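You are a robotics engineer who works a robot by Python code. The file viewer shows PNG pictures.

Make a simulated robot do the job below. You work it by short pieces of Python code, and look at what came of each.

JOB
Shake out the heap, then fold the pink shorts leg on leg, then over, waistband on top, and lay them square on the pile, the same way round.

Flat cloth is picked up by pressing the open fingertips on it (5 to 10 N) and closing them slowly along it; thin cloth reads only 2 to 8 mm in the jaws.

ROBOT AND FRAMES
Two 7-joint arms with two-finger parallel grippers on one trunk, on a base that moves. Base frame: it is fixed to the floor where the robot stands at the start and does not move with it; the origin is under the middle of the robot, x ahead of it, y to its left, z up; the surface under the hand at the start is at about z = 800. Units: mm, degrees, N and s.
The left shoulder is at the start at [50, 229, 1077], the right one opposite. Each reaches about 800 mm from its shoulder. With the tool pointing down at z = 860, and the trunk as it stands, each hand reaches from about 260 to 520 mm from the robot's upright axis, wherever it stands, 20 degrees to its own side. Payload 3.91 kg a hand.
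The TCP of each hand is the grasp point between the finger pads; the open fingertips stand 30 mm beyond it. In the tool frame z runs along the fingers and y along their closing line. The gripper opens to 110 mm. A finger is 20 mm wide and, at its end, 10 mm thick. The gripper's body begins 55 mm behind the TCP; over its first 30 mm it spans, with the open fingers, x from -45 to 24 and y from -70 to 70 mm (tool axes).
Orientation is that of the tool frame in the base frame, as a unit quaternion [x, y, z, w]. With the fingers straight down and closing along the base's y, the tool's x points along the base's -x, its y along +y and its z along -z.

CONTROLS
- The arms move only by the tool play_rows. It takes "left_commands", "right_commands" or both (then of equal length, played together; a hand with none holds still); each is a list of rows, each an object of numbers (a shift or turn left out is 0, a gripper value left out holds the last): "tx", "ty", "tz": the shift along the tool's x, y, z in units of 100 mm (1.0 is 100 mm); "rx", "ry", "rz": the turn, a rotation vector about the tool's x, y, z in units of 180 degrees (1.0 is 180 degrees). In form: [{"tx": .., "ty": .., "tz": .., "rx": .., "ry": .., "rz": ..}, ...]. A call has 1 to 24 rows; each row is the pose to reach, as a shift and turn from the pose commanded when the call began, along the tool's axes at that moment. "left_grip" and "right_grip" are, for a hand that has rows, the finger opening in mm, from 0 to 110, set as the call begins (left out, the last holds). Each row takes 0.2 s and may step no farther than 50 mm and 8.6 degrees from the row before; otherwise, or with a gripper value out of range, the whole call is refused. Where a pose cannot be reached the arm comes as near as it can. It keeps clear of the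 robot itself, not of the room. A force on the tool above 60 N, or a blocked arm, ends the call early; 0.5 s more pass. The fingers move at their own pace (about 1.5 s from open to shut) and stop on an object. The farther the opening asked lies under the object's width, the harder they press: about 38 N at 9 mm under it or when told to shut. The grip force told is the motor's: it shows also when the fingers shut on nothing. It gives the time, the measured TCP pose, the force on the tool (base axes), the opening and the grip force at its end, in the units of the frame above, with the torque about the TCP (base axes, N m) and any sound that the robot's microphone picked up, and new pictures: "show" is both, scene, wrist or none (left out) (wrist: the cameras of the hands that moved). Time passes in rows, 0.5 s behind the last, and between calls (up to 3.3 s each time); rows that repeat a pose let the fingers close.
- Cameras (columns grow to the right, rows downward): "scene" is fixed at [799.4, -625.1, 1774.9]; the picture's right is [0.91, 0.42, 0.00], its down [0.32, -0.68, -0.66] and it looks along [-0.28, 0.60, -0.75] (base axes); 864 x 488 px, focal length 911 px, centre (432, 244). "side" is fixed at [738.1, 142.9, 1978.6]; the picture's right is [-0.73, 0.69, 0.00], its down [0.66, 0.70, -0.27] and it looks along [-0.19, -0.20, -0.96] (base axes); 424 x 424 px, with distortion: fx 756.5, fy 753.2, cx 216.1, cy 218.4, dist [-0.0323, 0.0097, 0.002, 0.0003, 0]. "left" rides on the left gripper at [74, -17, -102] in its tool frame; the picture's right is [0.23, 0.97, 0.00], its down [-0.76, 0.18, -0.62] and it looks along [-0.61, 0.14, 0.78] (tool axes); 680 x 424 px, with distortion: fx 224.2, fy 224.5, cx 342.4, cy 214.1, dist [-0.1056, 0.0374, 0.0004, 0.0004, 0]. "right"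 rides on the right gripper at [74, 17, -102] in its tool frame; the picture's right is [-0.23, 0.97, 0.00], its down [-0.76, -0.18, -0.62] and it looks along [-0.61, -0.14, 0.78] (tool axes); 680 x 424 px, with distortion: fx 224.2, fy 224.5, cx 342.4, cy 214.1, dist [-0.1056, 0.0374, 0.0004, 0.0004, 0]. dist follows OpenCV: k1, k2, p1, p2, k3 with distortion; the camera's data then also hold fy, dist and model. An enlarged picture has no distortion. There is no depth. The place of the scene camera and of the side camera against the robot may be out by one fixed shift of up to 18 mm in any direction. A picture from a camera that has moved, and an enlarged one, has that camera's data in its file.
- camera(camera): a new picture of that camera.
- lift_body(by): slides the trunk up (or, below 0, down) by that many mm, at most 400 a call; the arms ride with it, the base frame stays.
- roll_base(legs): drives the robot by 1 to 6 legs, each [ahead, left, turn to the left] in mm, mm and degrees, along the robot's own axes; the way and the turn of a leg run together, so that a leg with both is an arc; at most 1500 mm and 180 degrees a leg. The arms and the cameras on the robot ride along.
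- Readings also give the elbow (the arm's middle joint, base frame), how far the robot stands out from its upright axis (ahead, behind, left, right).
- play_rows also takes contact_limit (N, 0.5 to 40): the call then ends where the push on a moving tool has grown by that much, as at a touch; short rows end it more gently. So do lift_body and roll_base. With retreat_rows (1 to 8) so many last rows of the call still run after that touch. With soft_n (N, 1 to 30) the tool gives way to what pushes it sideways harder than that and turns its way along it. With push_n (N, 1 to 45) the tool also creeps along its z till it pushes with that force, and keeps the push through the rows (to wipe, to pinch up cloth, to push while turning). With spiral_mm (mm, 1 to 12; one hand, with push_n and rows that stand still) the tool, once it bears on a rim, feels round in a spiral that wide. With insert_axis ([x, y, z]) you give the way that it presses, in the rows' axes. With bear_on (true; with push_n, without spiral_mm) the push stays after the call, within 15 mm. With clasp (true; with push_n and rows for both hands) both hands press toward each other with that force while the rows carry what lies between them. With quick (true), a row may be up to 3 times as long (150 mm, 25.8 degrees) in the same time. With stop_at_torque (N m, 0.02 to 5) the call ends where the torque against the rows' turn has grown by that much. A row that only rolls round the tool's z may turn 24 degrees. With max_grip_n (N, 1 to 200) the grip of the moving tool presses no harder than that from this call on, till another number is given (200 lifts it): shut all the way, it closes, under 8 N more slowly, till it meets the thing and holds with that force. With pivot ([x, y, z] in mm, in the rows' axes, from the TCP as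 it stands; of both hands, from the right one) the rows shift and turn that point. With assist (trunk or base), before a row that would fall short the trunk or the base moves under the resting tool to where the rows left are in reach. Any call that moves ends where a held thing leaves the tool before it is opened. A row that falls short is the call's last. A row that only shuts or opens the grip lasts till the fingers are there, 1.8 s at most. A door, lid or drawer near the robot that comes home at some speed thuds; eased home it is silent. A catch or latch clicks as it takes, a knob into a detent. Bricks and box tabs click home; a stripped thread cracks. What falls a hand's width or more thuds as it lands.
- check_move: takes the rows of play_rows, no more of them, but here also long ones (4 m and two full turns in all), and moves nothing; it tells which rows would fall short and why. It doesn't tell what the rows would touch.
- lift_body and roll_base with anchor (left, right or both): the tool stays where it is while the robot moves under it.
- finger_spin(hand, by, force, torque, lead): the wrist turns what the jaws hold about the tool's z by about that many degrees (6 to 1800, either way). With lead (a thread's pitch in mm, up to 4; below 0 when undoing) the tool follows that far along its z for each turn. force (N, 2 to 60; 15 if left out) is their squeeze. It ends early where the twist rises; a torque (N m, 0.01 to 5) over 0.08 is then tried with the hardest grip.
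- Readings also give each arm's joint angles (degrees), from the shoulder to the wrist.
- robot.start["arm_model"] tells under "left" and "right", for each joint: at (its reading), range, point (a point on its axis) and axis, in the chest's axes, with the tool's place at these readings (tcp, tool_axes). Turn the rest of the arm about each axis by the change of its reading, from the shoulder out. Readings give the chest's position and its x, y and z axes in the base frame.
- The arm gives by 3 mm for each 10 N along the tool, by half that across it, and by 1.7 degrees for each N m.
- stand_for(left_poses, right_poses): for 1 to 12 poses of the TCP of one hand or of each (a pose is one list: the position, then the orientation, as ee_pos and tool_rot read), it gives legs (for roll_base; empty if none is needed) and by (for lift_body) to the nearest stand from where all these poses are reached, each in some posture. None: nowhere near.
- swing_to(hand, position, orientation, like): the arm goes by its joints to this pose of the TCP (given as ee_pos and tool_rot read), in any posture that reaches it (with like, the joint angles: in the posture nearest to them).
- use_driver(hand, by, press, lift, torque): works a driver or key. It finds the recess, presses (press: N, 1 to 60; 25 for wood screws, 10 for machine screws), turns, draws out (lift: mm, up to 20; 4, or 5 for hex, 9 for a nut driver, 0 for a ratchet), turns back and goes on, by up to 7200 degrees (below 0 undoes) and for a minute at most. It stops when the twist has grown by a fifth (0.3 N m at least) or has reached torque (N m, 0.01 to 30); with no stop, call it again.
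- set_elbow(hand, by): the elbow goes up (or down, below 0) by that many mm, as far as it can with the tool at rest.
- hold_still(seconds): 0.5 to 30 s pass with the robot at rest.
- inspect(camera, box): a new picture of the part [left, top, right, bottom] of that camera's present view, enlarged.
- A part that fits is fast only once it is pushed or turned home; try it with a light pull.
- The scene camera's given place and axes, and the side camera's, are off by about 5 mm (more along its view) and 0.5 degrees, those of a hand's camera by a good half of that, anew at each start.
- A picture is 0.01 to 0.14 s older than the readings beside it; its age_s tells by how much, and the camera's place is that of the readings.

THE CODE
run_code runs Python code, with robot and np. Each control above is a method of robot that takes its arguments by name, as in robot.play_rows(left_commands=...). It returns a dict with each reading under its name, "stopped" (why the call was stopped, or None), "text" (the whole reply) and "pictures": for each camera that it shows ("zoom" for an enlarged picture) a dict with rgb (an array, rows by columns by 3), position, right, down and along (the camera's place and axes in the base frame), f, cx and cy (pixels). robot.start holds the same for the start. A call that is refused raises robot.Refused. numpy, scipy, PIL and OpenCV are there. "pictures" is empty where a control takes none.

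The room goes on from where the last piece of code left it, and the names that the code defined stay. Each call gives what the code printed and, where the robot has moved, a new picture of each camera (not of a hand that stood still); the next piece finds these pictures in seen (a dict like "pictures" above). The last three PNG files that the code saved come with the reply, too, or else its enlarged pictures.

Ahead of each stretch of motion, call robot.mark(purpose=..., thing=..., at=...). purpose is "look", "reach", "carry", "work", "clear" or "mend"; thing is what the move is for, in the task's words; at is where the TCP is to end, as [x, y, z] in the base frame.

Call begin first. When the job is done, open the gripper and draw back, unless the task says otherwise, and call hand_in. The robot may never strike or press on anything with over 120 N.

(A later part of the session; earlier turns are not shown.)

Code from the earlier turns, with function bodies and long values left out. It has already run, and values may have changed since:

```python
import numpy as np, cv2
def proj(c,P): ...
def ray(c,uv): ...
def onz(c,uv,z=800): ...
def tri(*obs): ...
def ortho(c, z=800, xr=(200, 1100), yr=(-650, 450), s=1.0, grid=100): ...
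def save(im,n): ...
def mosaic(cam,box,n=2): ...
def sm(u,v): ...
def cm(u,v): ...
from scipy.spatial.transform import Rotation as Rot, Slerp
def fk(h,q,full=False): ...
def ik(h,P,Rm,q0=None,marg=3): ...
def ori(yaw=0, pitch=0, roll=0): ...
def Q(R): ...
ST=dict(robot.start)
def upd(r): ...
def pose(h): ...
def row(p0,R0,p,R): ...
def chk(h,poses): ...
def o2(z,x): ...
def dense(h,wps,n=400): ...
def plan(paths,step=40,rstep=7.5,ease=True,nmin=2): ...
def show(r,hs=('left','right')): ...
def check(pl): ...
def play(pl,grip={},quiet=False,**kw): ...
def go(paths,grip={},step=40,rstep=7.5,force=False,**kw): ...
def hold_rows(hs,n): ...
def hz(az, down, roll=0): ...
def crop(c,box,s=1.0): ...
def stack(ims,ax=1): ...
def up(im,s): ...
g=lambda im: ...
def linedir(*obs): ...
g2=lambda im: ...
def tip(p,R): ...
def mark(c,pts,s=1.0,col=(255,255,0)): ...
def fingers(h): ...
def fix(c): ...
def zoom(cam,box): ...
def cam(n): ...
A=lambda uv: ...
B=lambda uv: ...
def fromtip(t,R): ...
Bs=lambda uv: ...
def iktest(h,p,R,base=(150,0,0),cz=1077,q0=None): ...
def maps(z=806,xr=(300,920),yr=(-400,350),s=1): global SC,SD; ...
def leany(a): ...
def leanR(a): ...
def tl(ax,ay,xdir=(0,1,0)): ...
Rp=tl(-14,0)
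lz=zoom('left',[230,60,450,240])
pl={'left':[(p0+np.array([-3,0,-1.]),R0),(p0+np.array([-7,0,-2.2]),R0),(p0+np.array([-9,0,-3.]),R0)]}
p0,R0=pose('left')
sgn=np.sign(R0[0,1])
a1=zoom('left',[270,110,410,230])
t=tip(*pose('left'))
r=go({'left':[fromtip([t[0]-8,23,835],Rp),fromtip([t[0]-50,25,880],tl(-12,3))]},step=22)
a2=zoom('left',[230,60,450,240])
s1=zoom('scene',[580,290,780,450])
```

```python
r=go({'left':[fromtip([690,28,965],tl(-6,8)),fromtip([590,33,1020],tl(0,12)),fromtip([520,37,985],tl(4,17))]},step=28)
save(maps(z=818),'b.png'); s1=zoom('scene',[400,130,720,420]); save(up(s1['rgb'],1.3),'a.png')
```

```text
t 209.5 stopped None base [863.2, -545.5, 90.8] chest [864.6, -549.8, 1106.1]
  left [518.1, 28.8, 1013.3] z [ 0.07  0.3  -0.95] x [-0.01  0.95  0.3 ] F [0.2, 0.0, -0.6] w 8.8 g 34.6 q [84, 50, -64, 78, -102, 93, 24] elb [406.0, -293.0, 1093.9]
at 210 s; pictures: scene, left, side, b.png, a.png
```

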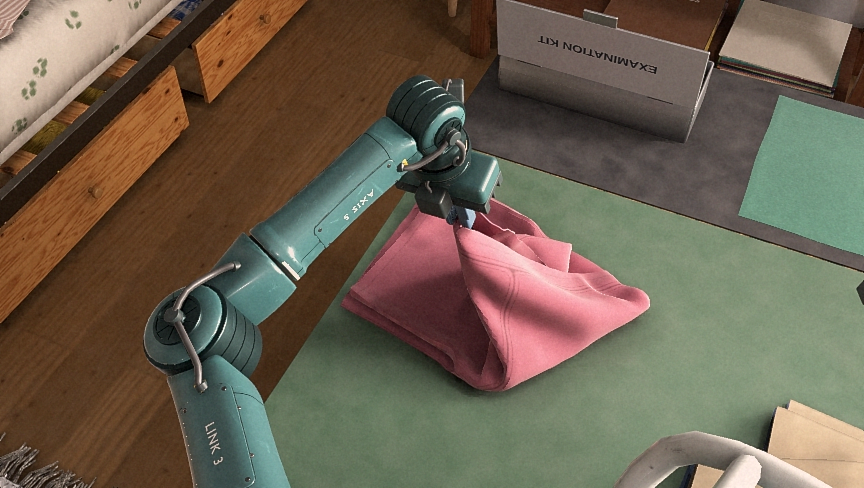

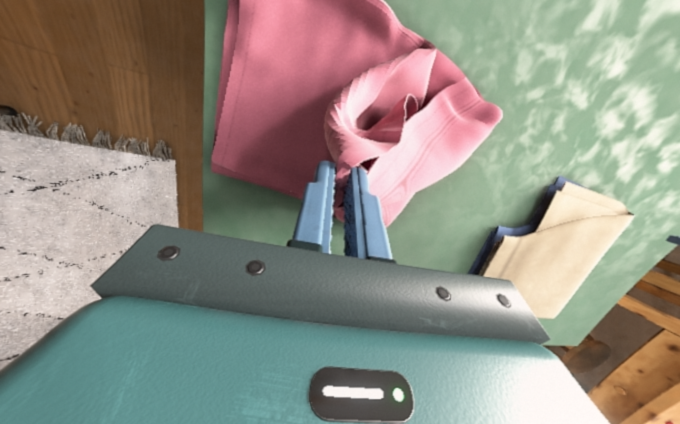

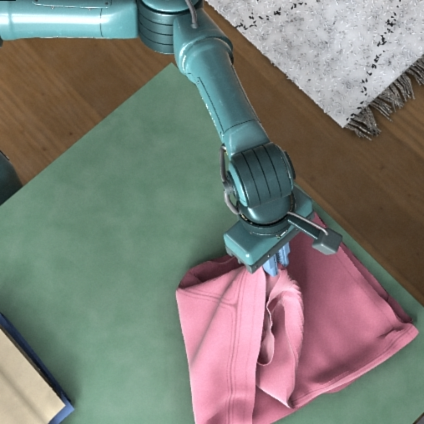

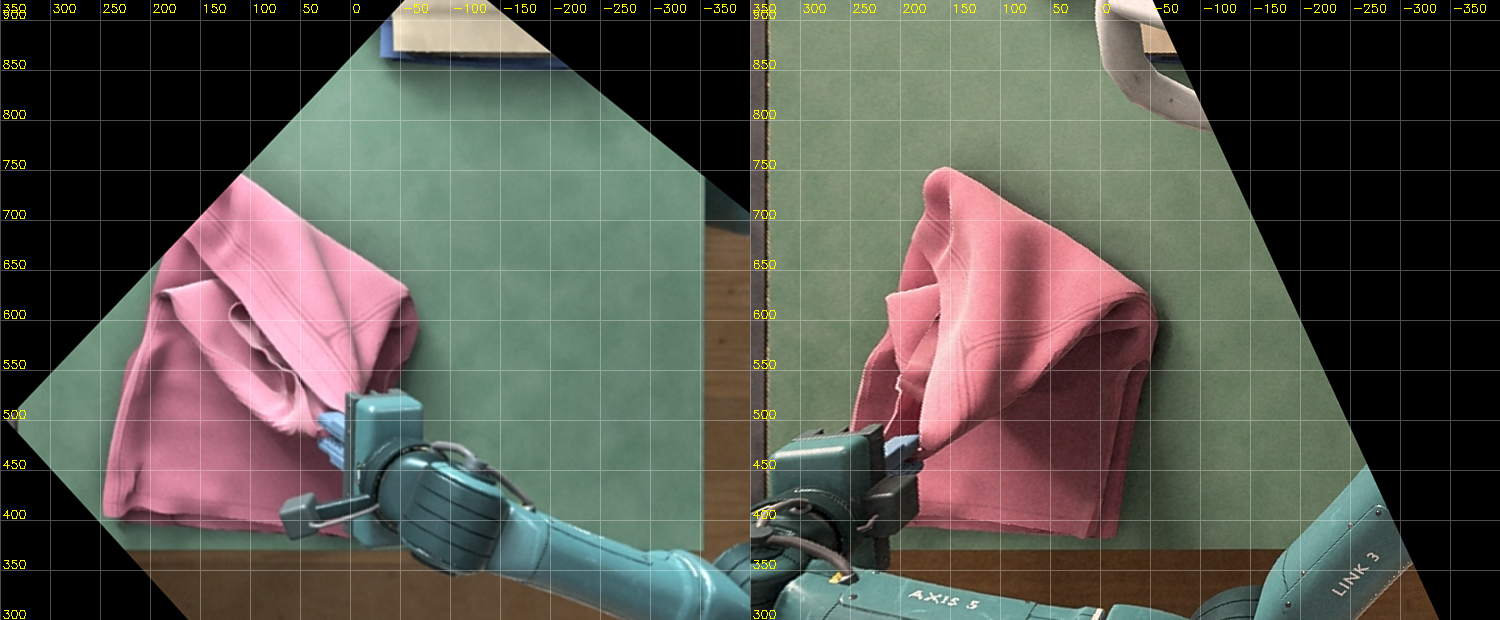

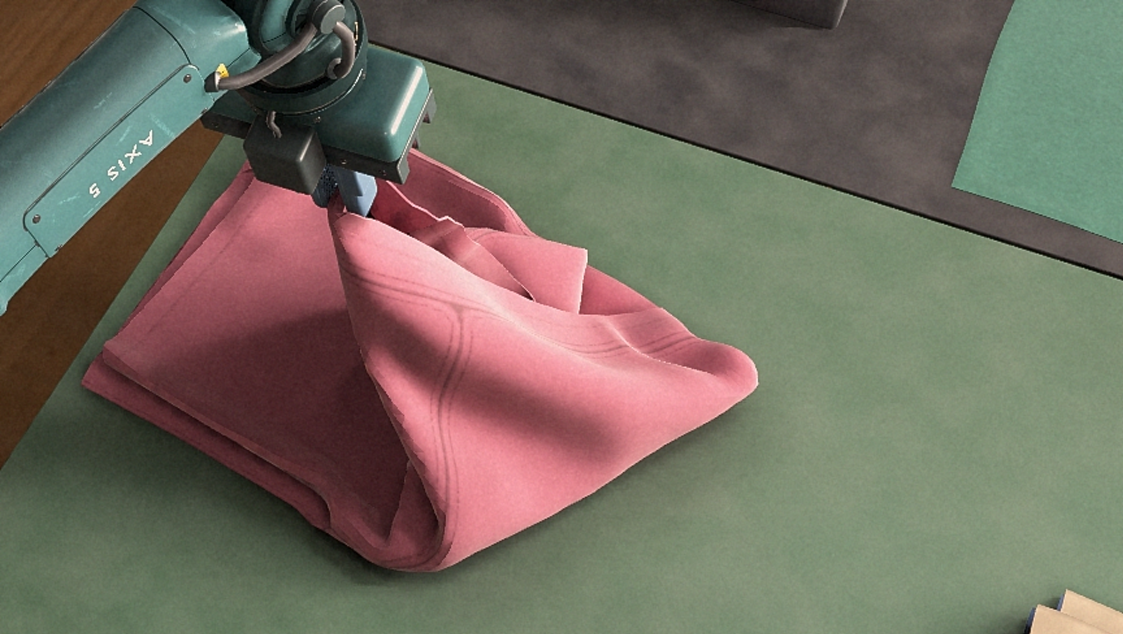

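```python
robot.mark(purpose='mend',thing='pink shorts: lay the waistband back, lower layer was not held',at=[822,22,845])
r=go({'left':[fromtip([590,33,1022],tl(0,12)),fromtip([695,28,960],tl(-6,8)),fromtip([775,24,872],tl(-12,3)),fromtip([812,21,822],Rp)]},step=28)
save(maps(z=818),'b.png'); s1=zoom('scene',[520,260,780,480]); lz=zoom('left',[200,0,480,240]); save(stack([s1['rgb'],lz['rgb']]),'a.png')
```

```text
t 213.7 stopped None base [863.2, -545.5, 90.8] chest [864.6, -549.9, 1106.1]
  left [819.4, 21.4, 850.8] z [-0.24 -0.   -0.97] x [-0.  1. -0.] F [-0.4, 0.5, 0.7] w 8.8 g 33.8 q [79, -2, -83, 45, -112, 98, 46] elb [663.0, -199.0, 1052.0]
at 214 s; pictures: scene, left, side, b.png, a.png
```

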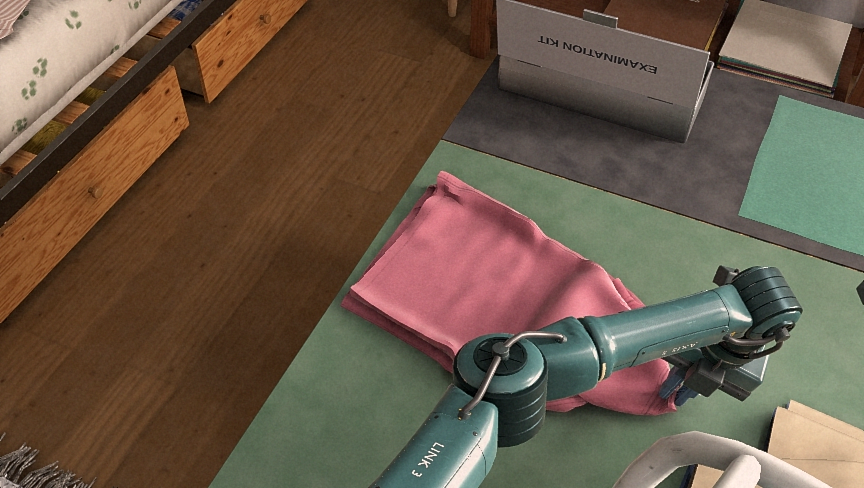

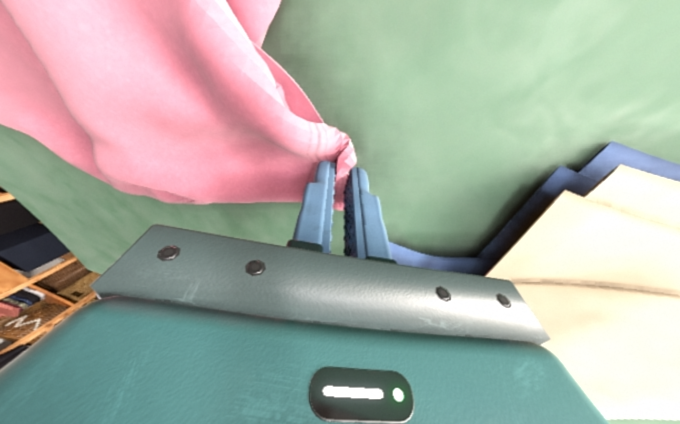

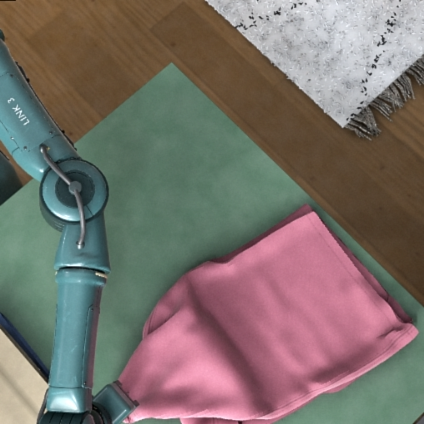

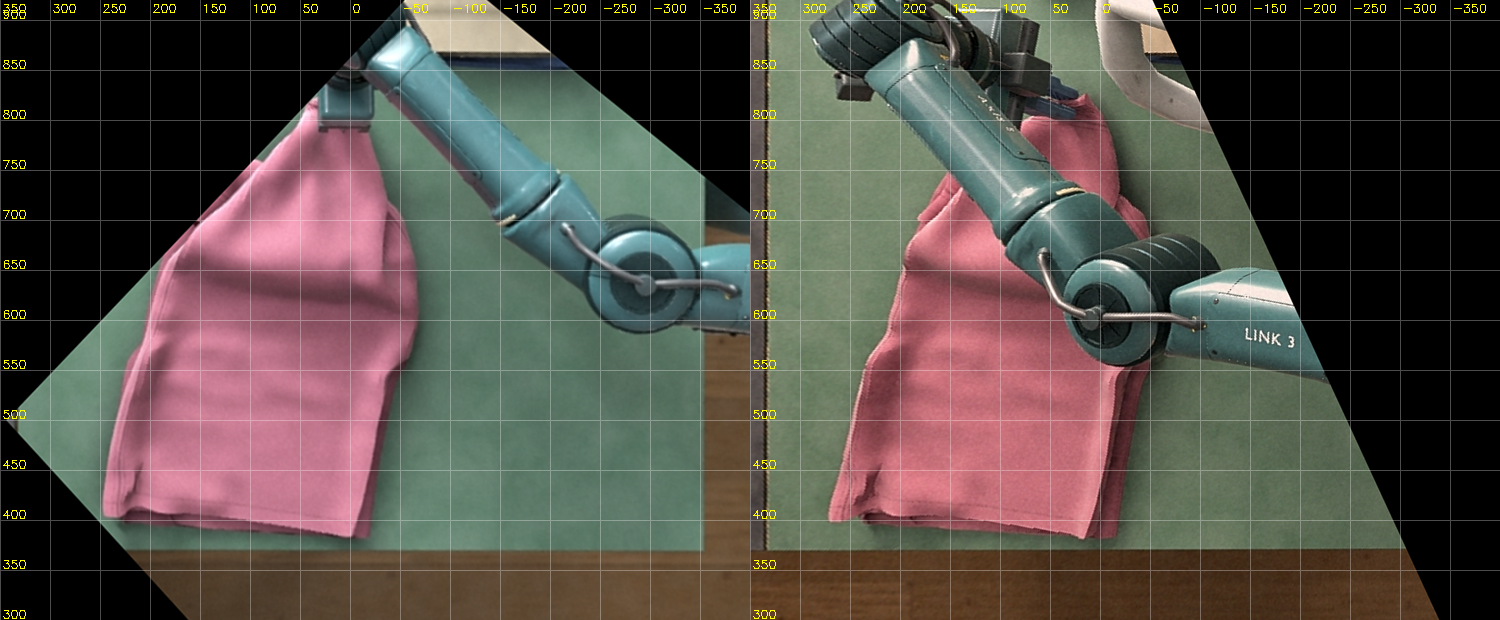

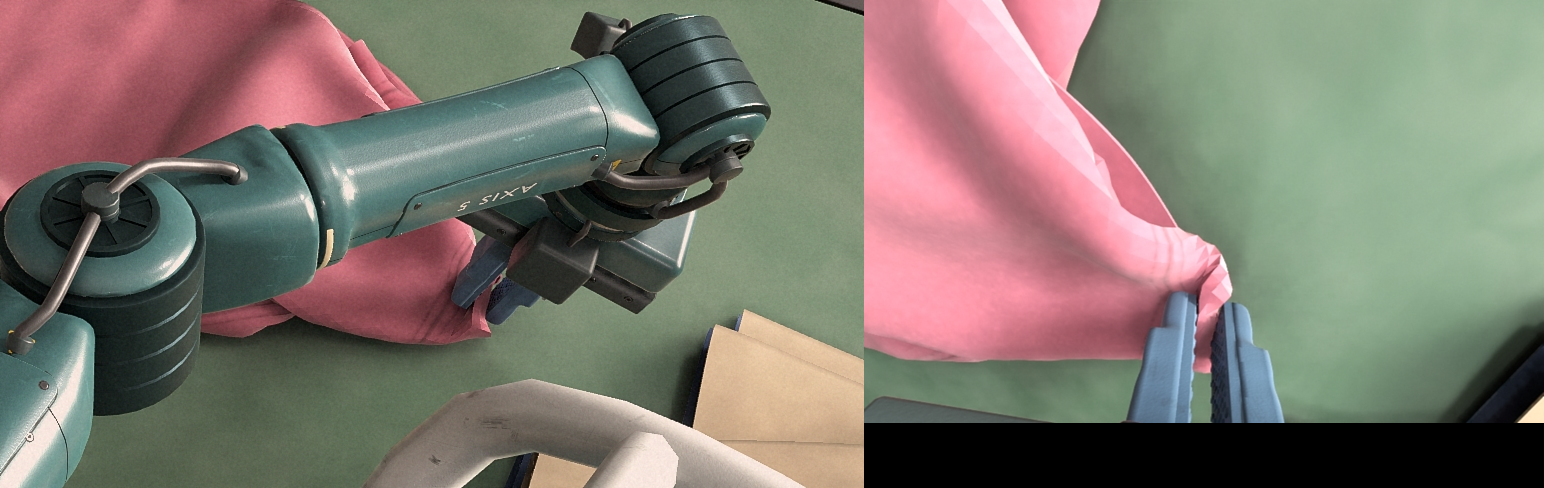

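```python
robot.mark(purpose='work',thing='pink shorts: fold over, waistband on top',at=[356,34,860])
r=go({'left':[fromtip([775,24,875],tl(-12,3)),fromtip([690,28,965],tl(-6,8)),fromtip([590,33,1022],tl(0,12)),fromtip([480,40,945],tl(8,20)),fromtip([375,46,850],tl(14,27))]},step=32)
save(maps(z=830,xr=(280,800),yr=(-150,300),s=1.6),'b.png'); s1=zoom('scene',[320,150,640,420]); save(up(s1['rgb'],1.3),'a.png')
```

```text
t 218.3 stopped None base [863.2, -545.5, 90.8] chest [864.5, -549.8, 1106.1]
  left [367.9, 31.9, 875.6] z [ 0.21  0.45 -0.87] x [-0.11  0.89  0.44] F [0.6, -0.5, -0.6] w 8.8 g 34.1 q [64, 60, -59, 60, -89, 65, -5] elb [372.0, -350.9, 1042.0]
at 219 s; pictures: scene, left, side, b.png, a.png
```

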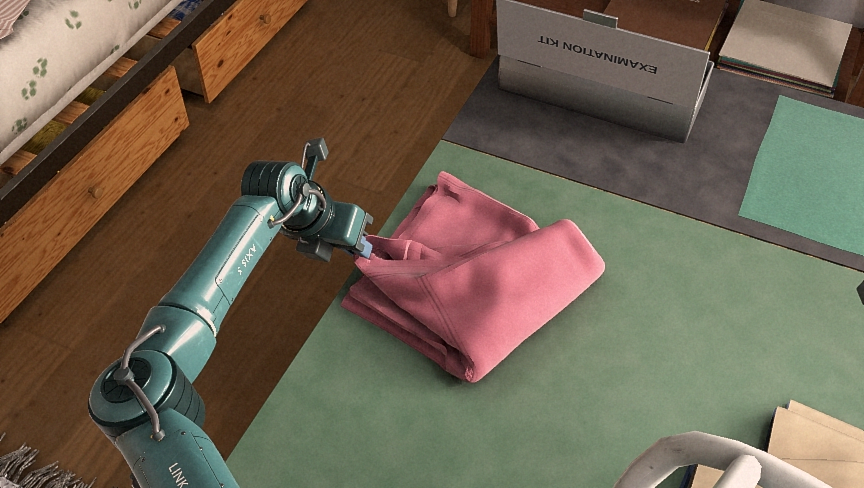

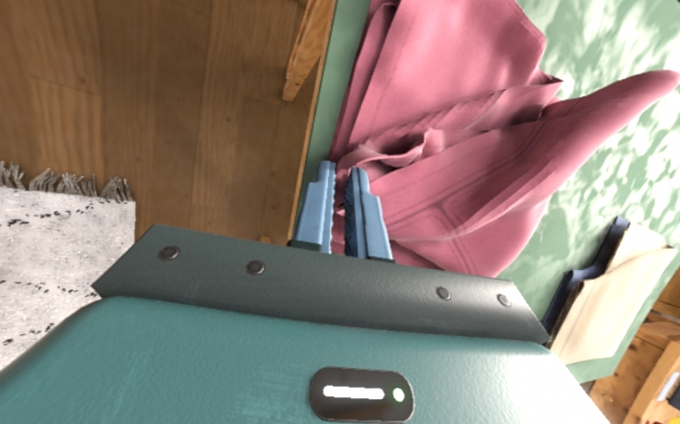

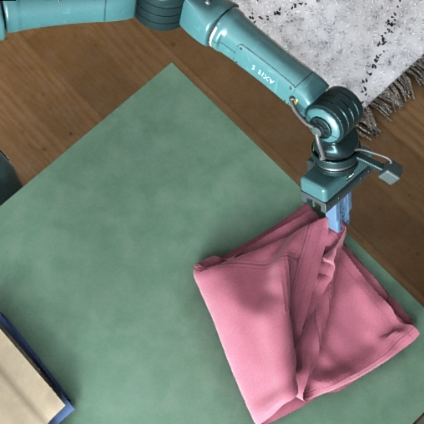

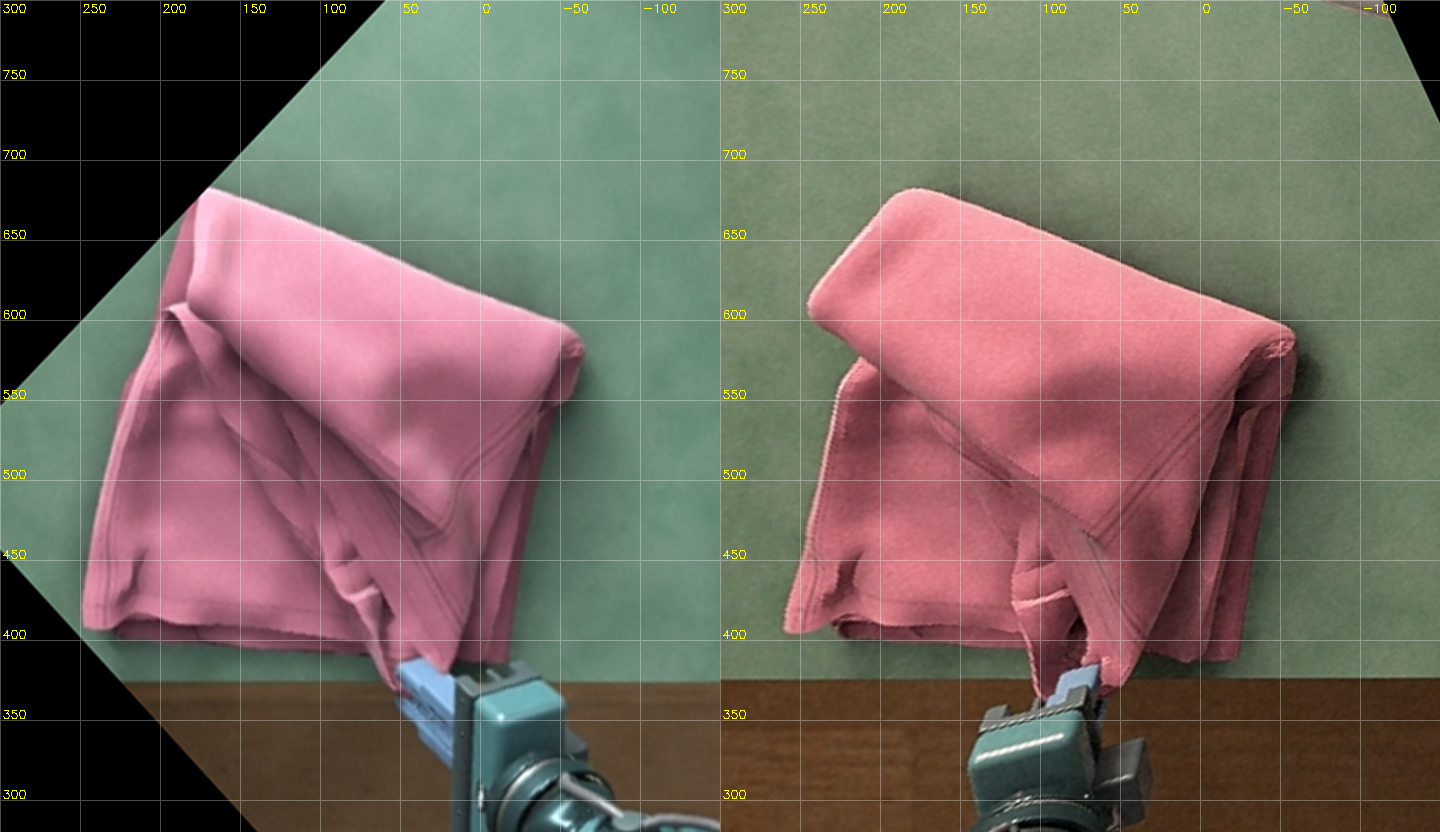

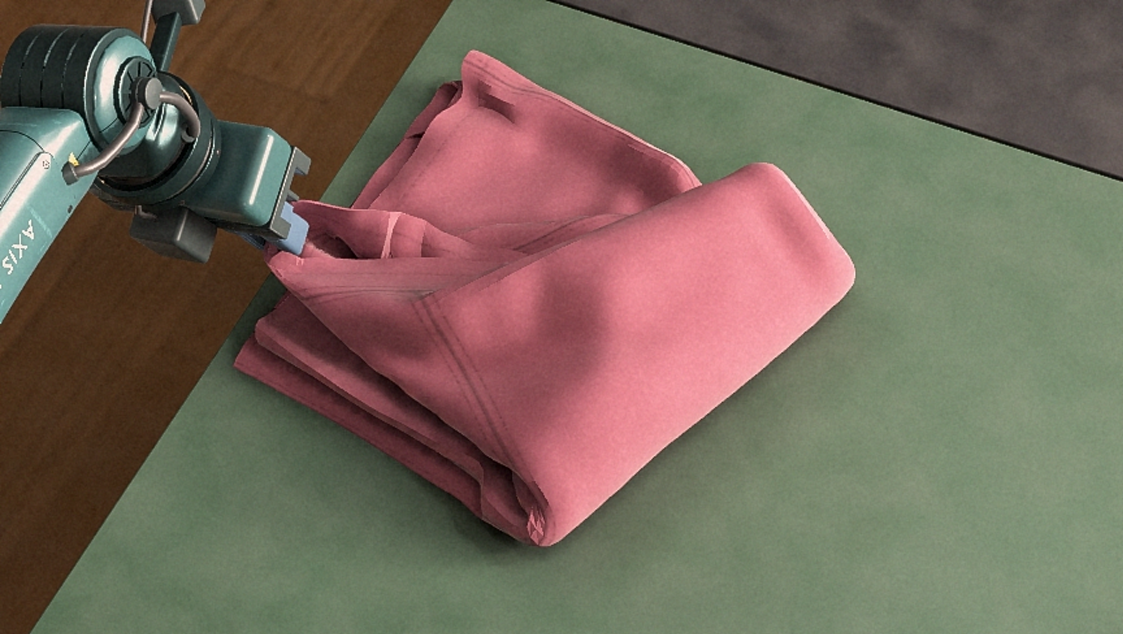

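```python
r=go({'left':[fromtip([360,47,832],tl(14,27))]},step=10)
r=upd(robot.play_rows(**hold_rows(['left'],1),left_grip=36))
robot.mark(purpose='mend',thing='pink shorts: set the inner waistband corner',at=[420,85,880])
r=go({'left':[fromtip([348,42,860],tl(14,27)),fromtip([400,75,915],tl(5,24))]},step=25)
save(maps(z=835,xr=(280,800),yr=(-150,300),s=1.6),'b.png'); s1=zoom('scene',[320,190,520,350]); lz=zoom('left',[250,20,560,260]); sd=zoom('side',[270,190,400,350])
save(stack([stack([s1['rgb'],up(sd['rgb'],1.15)]),up(lz['rgb'],1.6)],0),'a.png')
```

```text
t 219.9 stopped None base [863.2, -545.5, 90.8] chest [864.6, -549.9, 1106.1]
  left [354.0, 33.1, 858.6] z [ 0.22  0.44 -0.87] x [-0.11  0.9   0.43] F [0.9, -0.6, -0.5] w 8.8 g 33.9 q [64, 58, -59, 54, -88, 65, -10] elb [376.9, -344.0, 1036.9]
t 222.5 stopped None base [863.2, -545.5, 90.8] chest [864.7, -549.8, 1106.1]
  left [397.7, 63.4, 942.5] z [ 0.08  0.4  -0.91] x [-0.04  0.91  0.4 ] F [0.0, -0.1, 0.0] w 36.0 g 0.0 q [77, 53, -63, 59, -101, 76, 3] elb [394.0, -311.1, 1070.1]
at 222 s; pictures: scene, left, side, b.png, a.png
```

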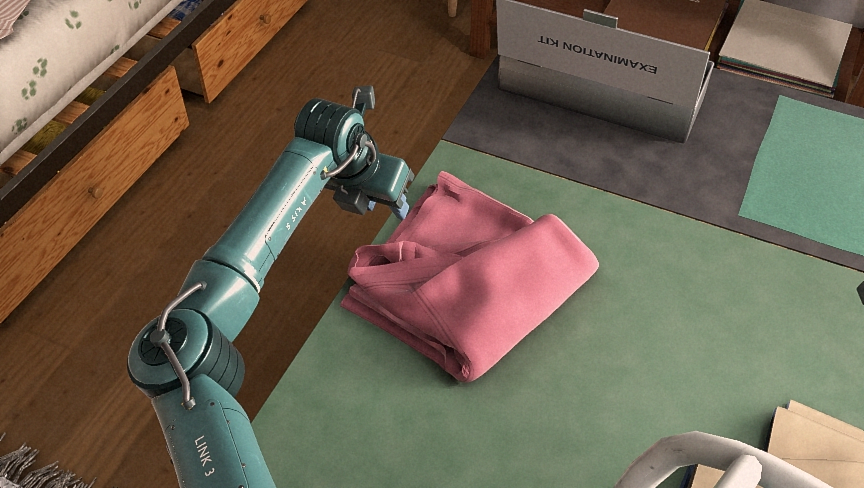

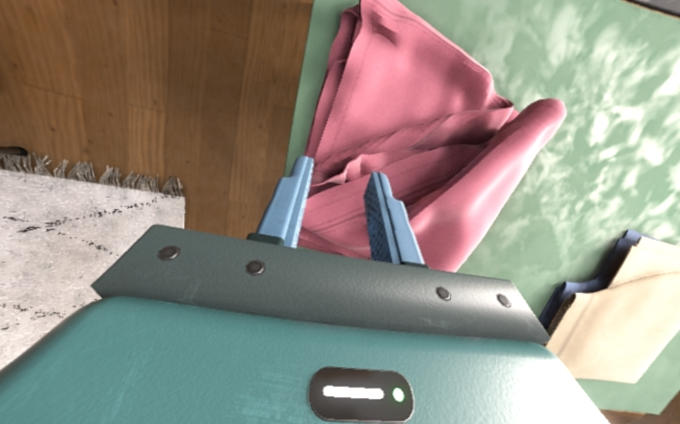

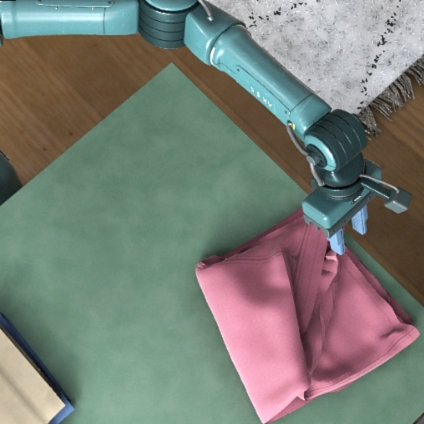

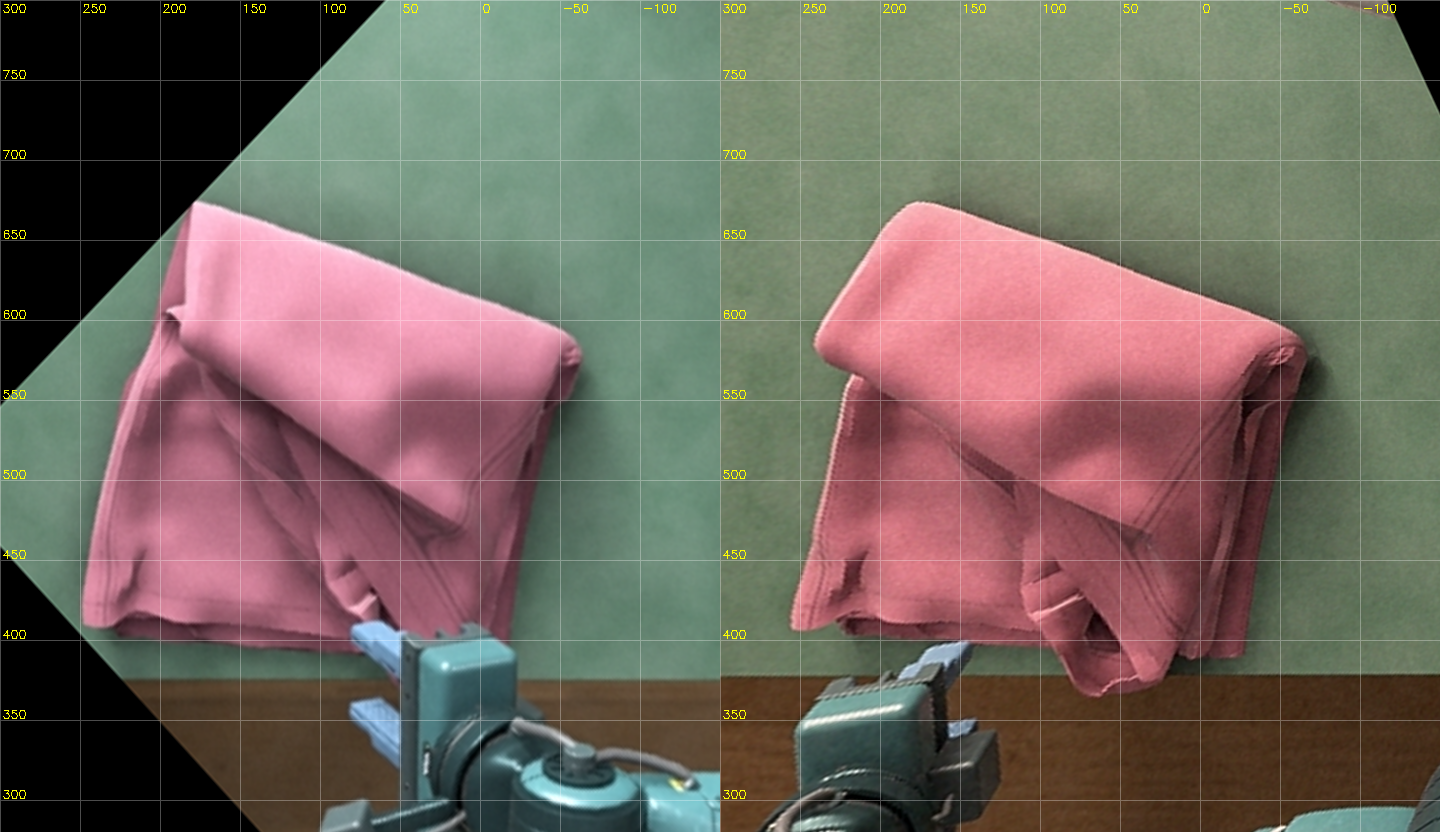

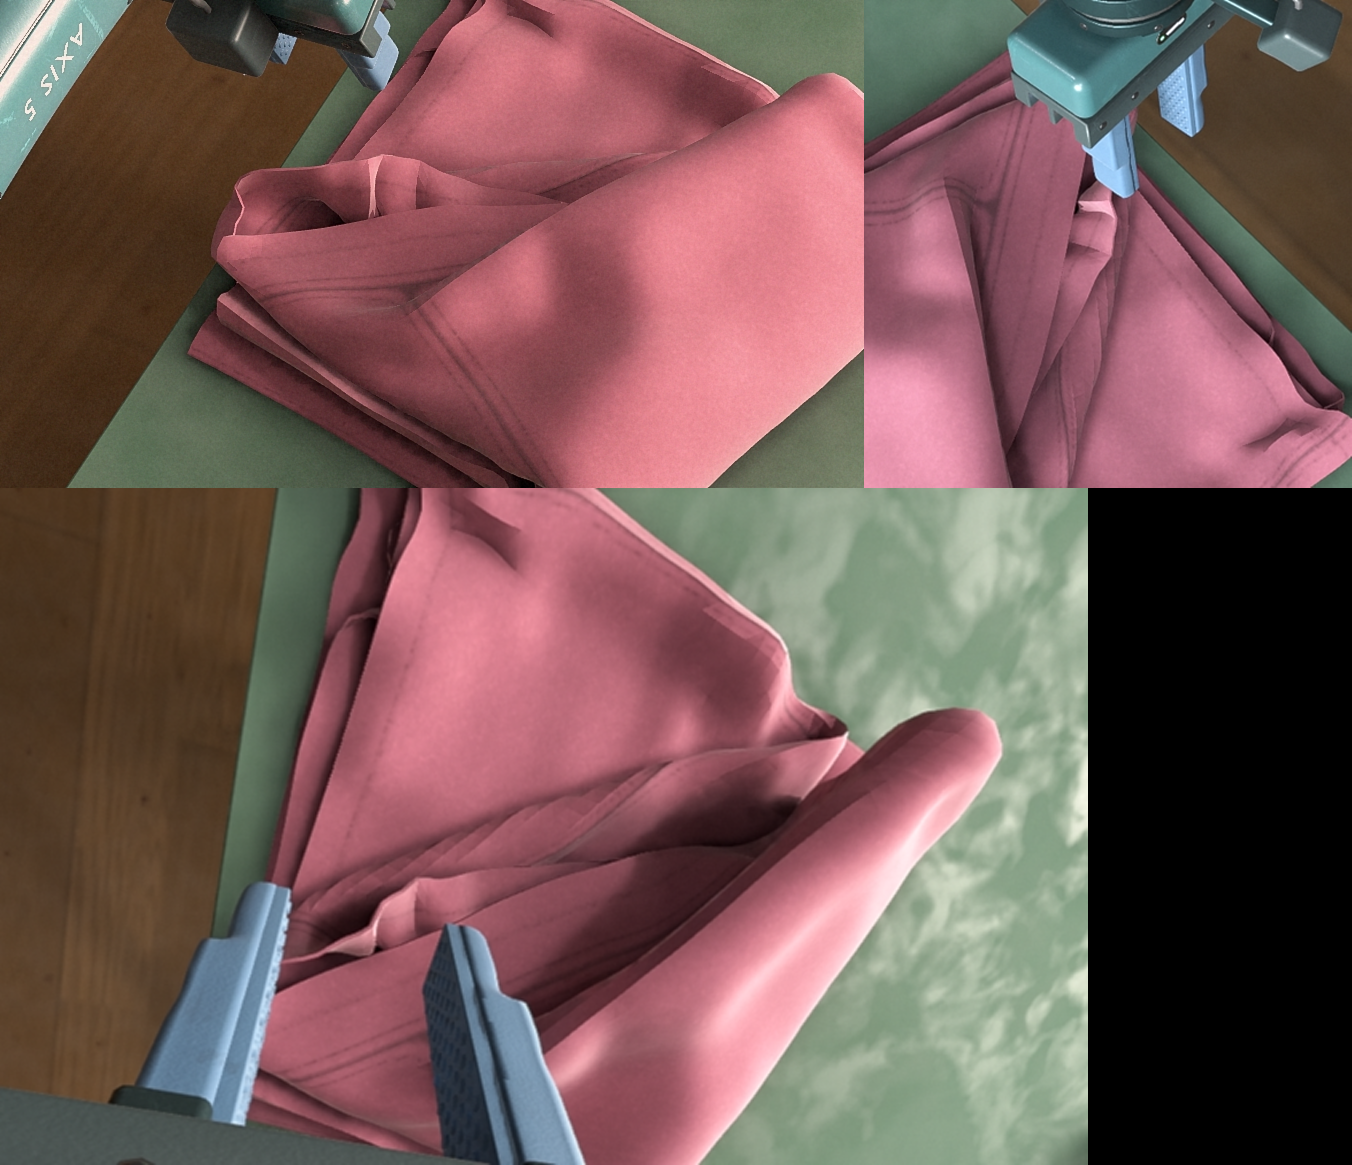

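```python
Sd=lambda uv:(np.array(uv)-[864,0])/1.15; Lz=lambda uv:(np.array(uv)-[0,488])/1.6
for n,a,b,c in [('wall top',(378,157),(1113,205),(413,880)),('R',(373,215),(1079,207),(374,952)),('wall2',(416,160),(1112,243),(455,885)),('T',(412,308),(990,205),None),('ridge',(410,312),(945,182),None),('roll tip',(830,75),None,(965,712)),('H1',(240,178),None,None)]:
    obs=[(s1,a)]+([(sd,Sd(b))] if b else [])+([(lz,Lz(c))] if c else [])
    if len(obs)>1: print(n,tri(*obs))
print('outer wb edge',[tri((sd,Sd(b)),(lz,Lz(c))) for b,c in [((1050,330),(520,880)),((1015,440),(690,846))]])
print('hem top corner',tri((s1,(218,300)),(sd,Sd((1000,85)))))
s3=zoom('scene',[340,225,440,290]); sd3=zoom('side',[295,225,365,295]); lz3=zoom('left',[290,125,400,215])
save(stack([stack([s3['rgb'],up(sd3['rgb'],1.15)]),up(lz3['rgb'],1.3)],0),'a.png')
```

```text
wall top (array([423.9,  87.9, 859.1]), [2.0, 7.7, 7.6])
R (array([426.6,  68.9, 835.4]), [5.5, 2.9, 6.9])
wall2 (array([438.8,  95.2, 857. ]), [2.1, 3.0, 1.9])
T (array([463.9,  36. , 833. ]), [2.7, 2.7])
ridge (array([476.2,  14.2, 860.8]), [0.5, 0.5])
roll tip (array([594.4, 191.2, 882.5]), [3.1, 3.1])
outer wb edge [(array([481.2, 104.1, 816.6]), [2.5, 2.5]), (array([538.1, 131. , 840.9]), [2.1, 2.1])]
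hem top corner (array([406.5,  -6.2, 849.4]), [9.9, 9.9])
at 222 s; pictures: a.png
```

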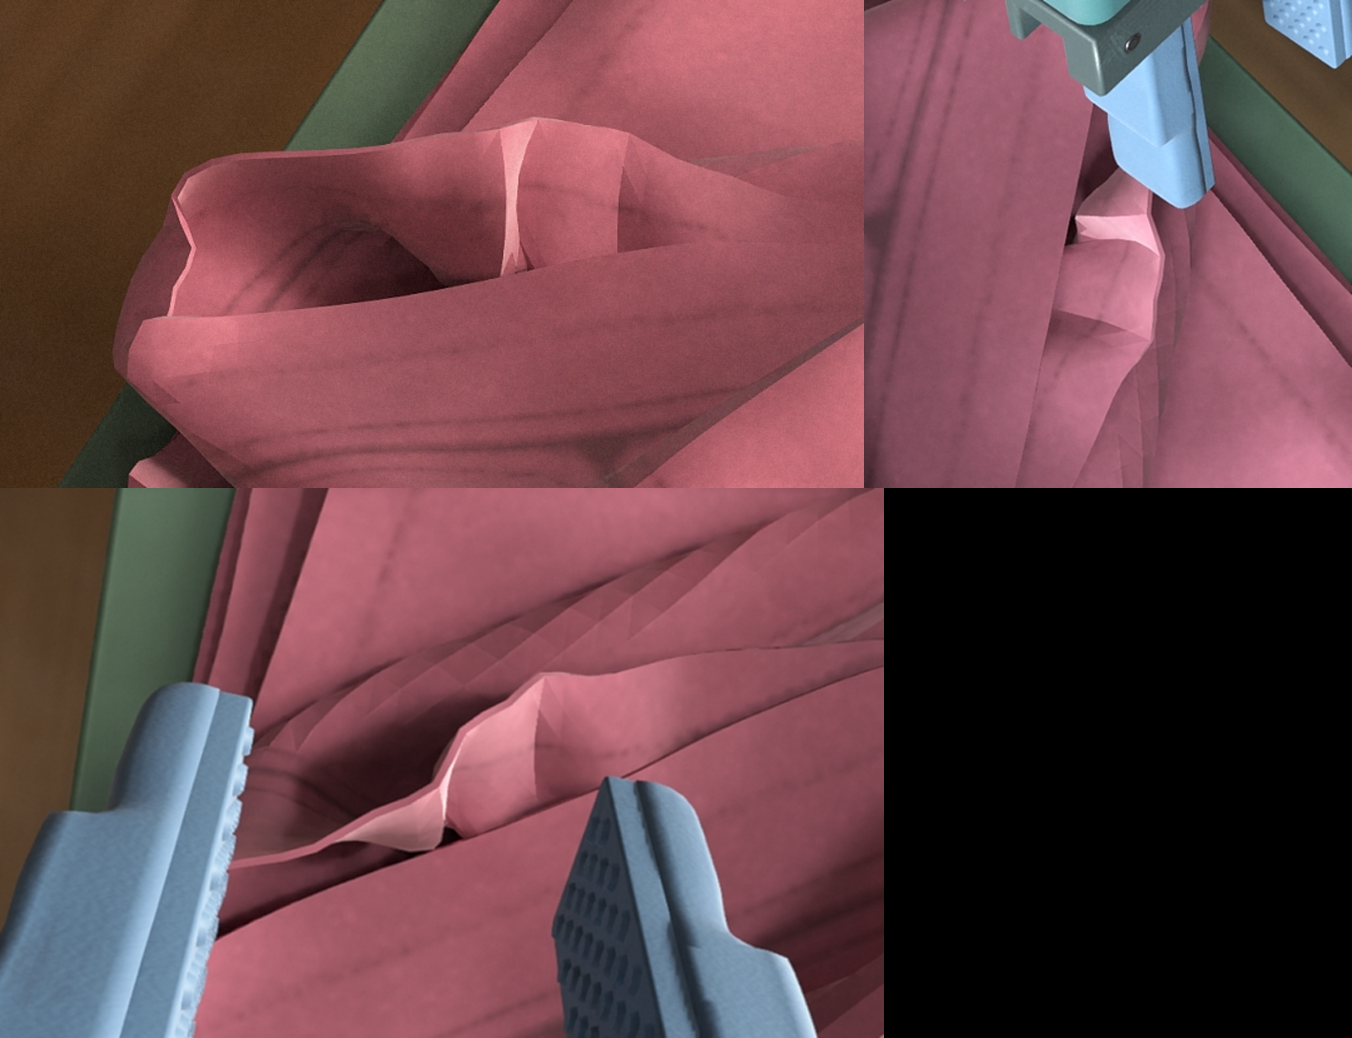

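```python
robot.mark(purpose='mend',thing='pink shorts: lift the rumpled waist off the legs',at=[720,85,915])
Rw=tl(3,16,(.82,.57,0))
r=go({'left':[fromtip([428,82,880],Rw),fromtip([430,87,840],Rw)]},grip={'left':40},step=22)
r=upd(robot.play_rows(**hold_rows(['left'],1),left_grip=0)); show(r,['left'])
if r['left_gripper_width']>0.8:
    r=go({'left':[fromtip([445,88,890],Rw),fromtip([590,90,1010],tl(0,14,(.82,.57,0))),fromtip([760,88,885],tl(-6,14,(.82,.57,0)))]},step=35)
save(maps(z=818),'b.png')
```

```text
t 225.2 stopped None base [863.2, -545.5, 90.8] chest [864.5, -549.9, 1106.1]
  left [429.0, 77.9, 869.1] z [ 0.05  0.27 -0.96] x [0.83 0.52 0.19] F [0.0, -0.1, 0.2] w 40.0 g 0.0 q [75, 44, -69, 48, -102, 75, -56] elb [431.8, -275.1, 1052.8]
t 226.1 stopped None base [863.2, -545.5, 90.8] chest [864.5, -549.9, 1106.1]
  left [429.0, 77.9, 869.2] z [ 0.05  0.27 -0.96] x [0.83 0.52 0.19] F [0.1, -0.2, 0.2] w 1.6 g 37.9 q [75, 44, -69, 48, -102, 75, -56] elb [431.8, -275.1, 1052.8]
t 229.5 stopped None base [863.2, -545.5, 90.8] chest [864.4, -550.0, 1106.1]
  left [762.0, 80.1, 914.7] z [-0.1   0.24 -0.97] x [0.83 0.56 0.06] F [-0.2, 0.1, 0.4] w 1.6 g 38.0 q [84, 11, -80, 56, -114, 88, -13] elb [589.8, -197.1, 1078.0]
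at 230 s; pictures: scene, left, side, b.png
```

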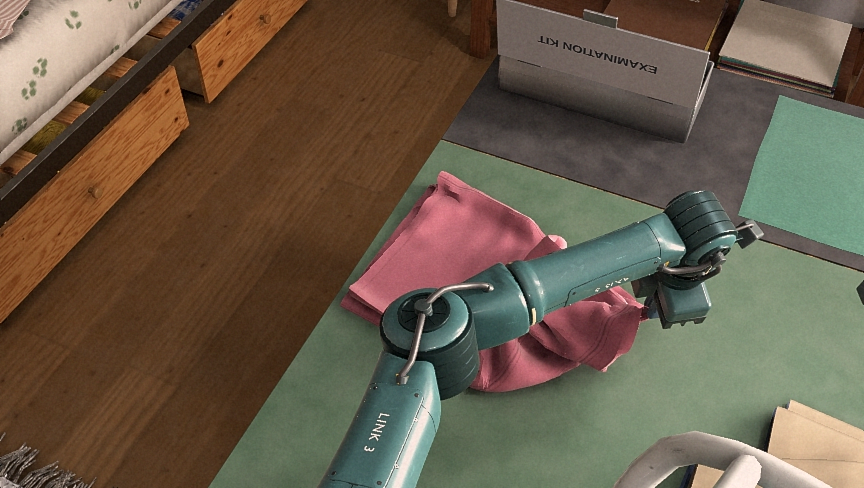

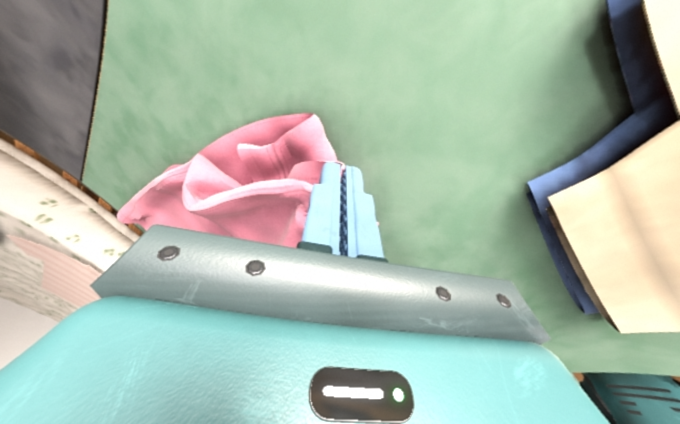

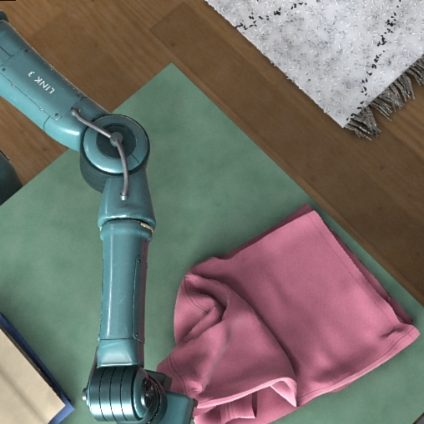

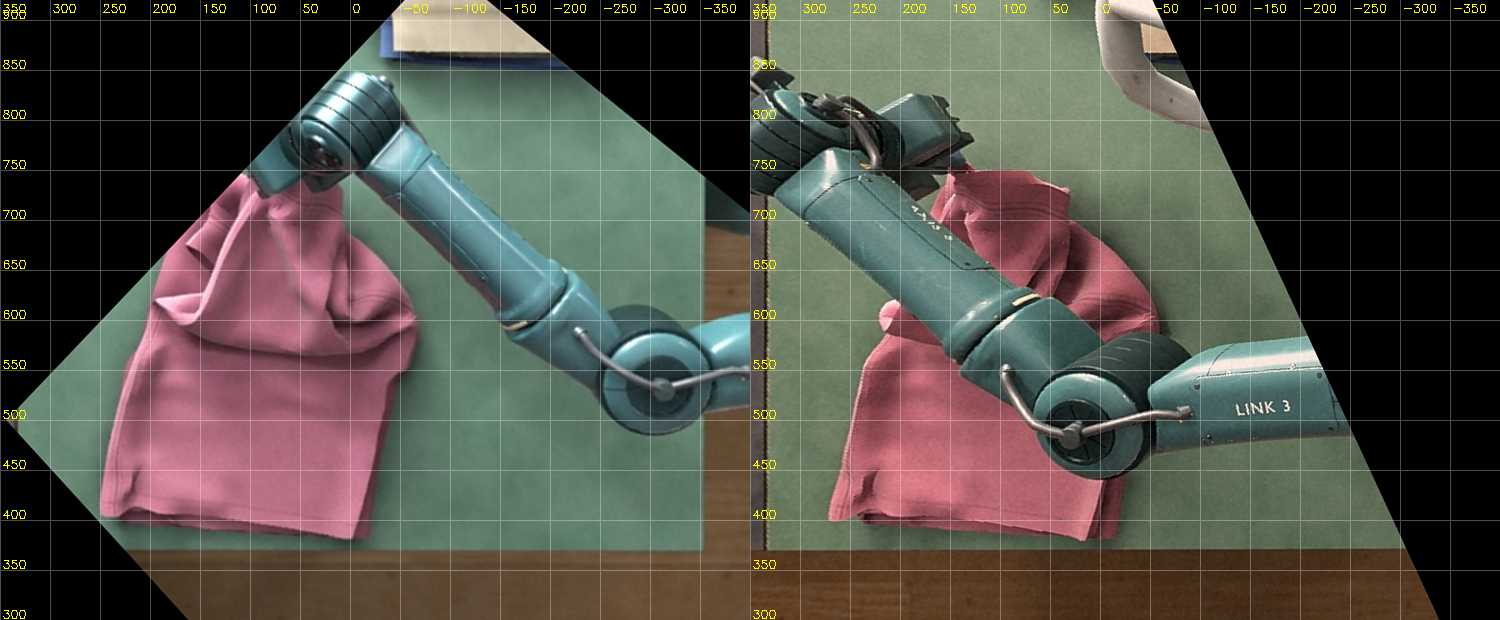

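```python
r=go({'left':[fromtip([775,88,860],tl(-6,14,(.82,.57,0)))]},step=15)
r=upd(robot.play_rows(**hold_rows(['left'],1),left_grip=22))
def basepose():
    c=ST['chest position']; a=np.array(ST['chest axes'])[0]; return np.array([c[0],c[1],0]),np.degrees(np.arctan2(a[1],a[0]))
def rel(t,R):
    b,hd=basepose(); Rb=Rot.from_euler('z',hd,degrees=True).as_matrix(); return fromtip(b+Rb@np.array(t,float),Rb@R)
def clampR(h,down,toe=18):
    # fingers forward and down, jaws in the upright plane, camera on the inner side
    s=-1 if h=='left' else 1
    a,d=np.radians([s*toe,down]); z=[np.cos(a)*np.cos(d),np.sin(a)*np.cos(d),-np.sin(d)]
    return o2(z,[-s*np.sin(a),s*np.cos(a),0])
print(ST['chest axes'],basepose())
for h,s in(('left',1),('right',-1)):
    for nm,t,R in [('press',[430,110+s*90,808],clampR(h,70)),('clamp',[358,110+s*92,806],clampR(h,30)),('pre',[310,110+s*105,815],clampR(h,30))]:
        print(h,nm,iktest(h,*fromtip(t,R),(-90,110,0),1105))
robot.mark(purpose='reach',thing='pink shorts: hems of both legs',at=[420,205,838])
p1=fromtip([780,85,930],tl(-6,14,(.82,.57,0)))
paths={'left':[p1,rel([520,110,950],clampR('left',70))],'right':[(pose('right')[0]+[0,-25,25],pose('right')[1]),rel([520,-110,950],clampR('right',70))]}
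r=go(paths)
```

```text
t 230.8 stopped None base [863.2, -545.5, 90.8] chest [864.5, -549.9, 1106.1]
  left [778.4, 82.1, 889.1] z [-0.1   0.24 -0.97] x [0.83 0.56 0.06] F [-0.2, 0.2, 0.4] w 1.6 g 38.0 q [82, 8, -81, 53, -115, 85, -12] elb [606.0, -196.0, 1067.0]
[[-0.0155, 0.9999, 0.0], [-0.9999, -0.0155, 0.0], [0.0, 0.0, 1.0]] (array([ 864.5, -549.9,    0. ]), np.float64(90.88810226793404))
left press ([76, 33, -88, 100, -118, 73, -38], np.float64(0.0), 'elb', [223.0, 491.0, 1040.0])
left clamp ([107, 12, -144, 128, -161, 73, 44], np.float64(45.9), 'elb', [257.0, 391.0, 1181.0])
left pre ([107, 10, -144, 138, -161, 84, 49], np.float64(48.5), 'elb', [259.0, 382.0, 1179.0])
right press ([94, 30, -112, 100, -108, 58, -31], np.float64(0.0), 'elb', [237.0, -258.0, 1117.0])
right clamp ([107, 12, -144, 128, -161, 73, 44], np.float64(45.9), 'elb', [257.0, -170.0, 1181.0])
right pre ([107, 10, -144, 138, -161, 84, 49], np.float64(48.5), 'elb', [259.0, -162.0, 1179.0])
t 234.0 stopped None base [863.2, -545.5, 90.8] chest [864.5, -549.8, 1105.1]
  left [743.7, -40.9, 978.8] z [ 0.1   0.33 -0.94] x [ 0.96 -0.29 -0.  ] F [0.1, 0.4, 0.0] w 21.6 g 0.0 q [86, 35, -75, 102, -106, 90, -43] elb [467.0, -242.0, 1090.0]
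  right [969.2, -38.5, 978.0] z [-0.11  0.33 -0.94] x [-0.95 -0.32 -0.  ] F [0.3, 0.1, 0.6] w 26.0 g 0.1 q [112, 35, -108, 103, -89, 68, -40] elb [1250.1, -245.0, 1197.9]
at 234 s; pictures: scene, right, left, side
```

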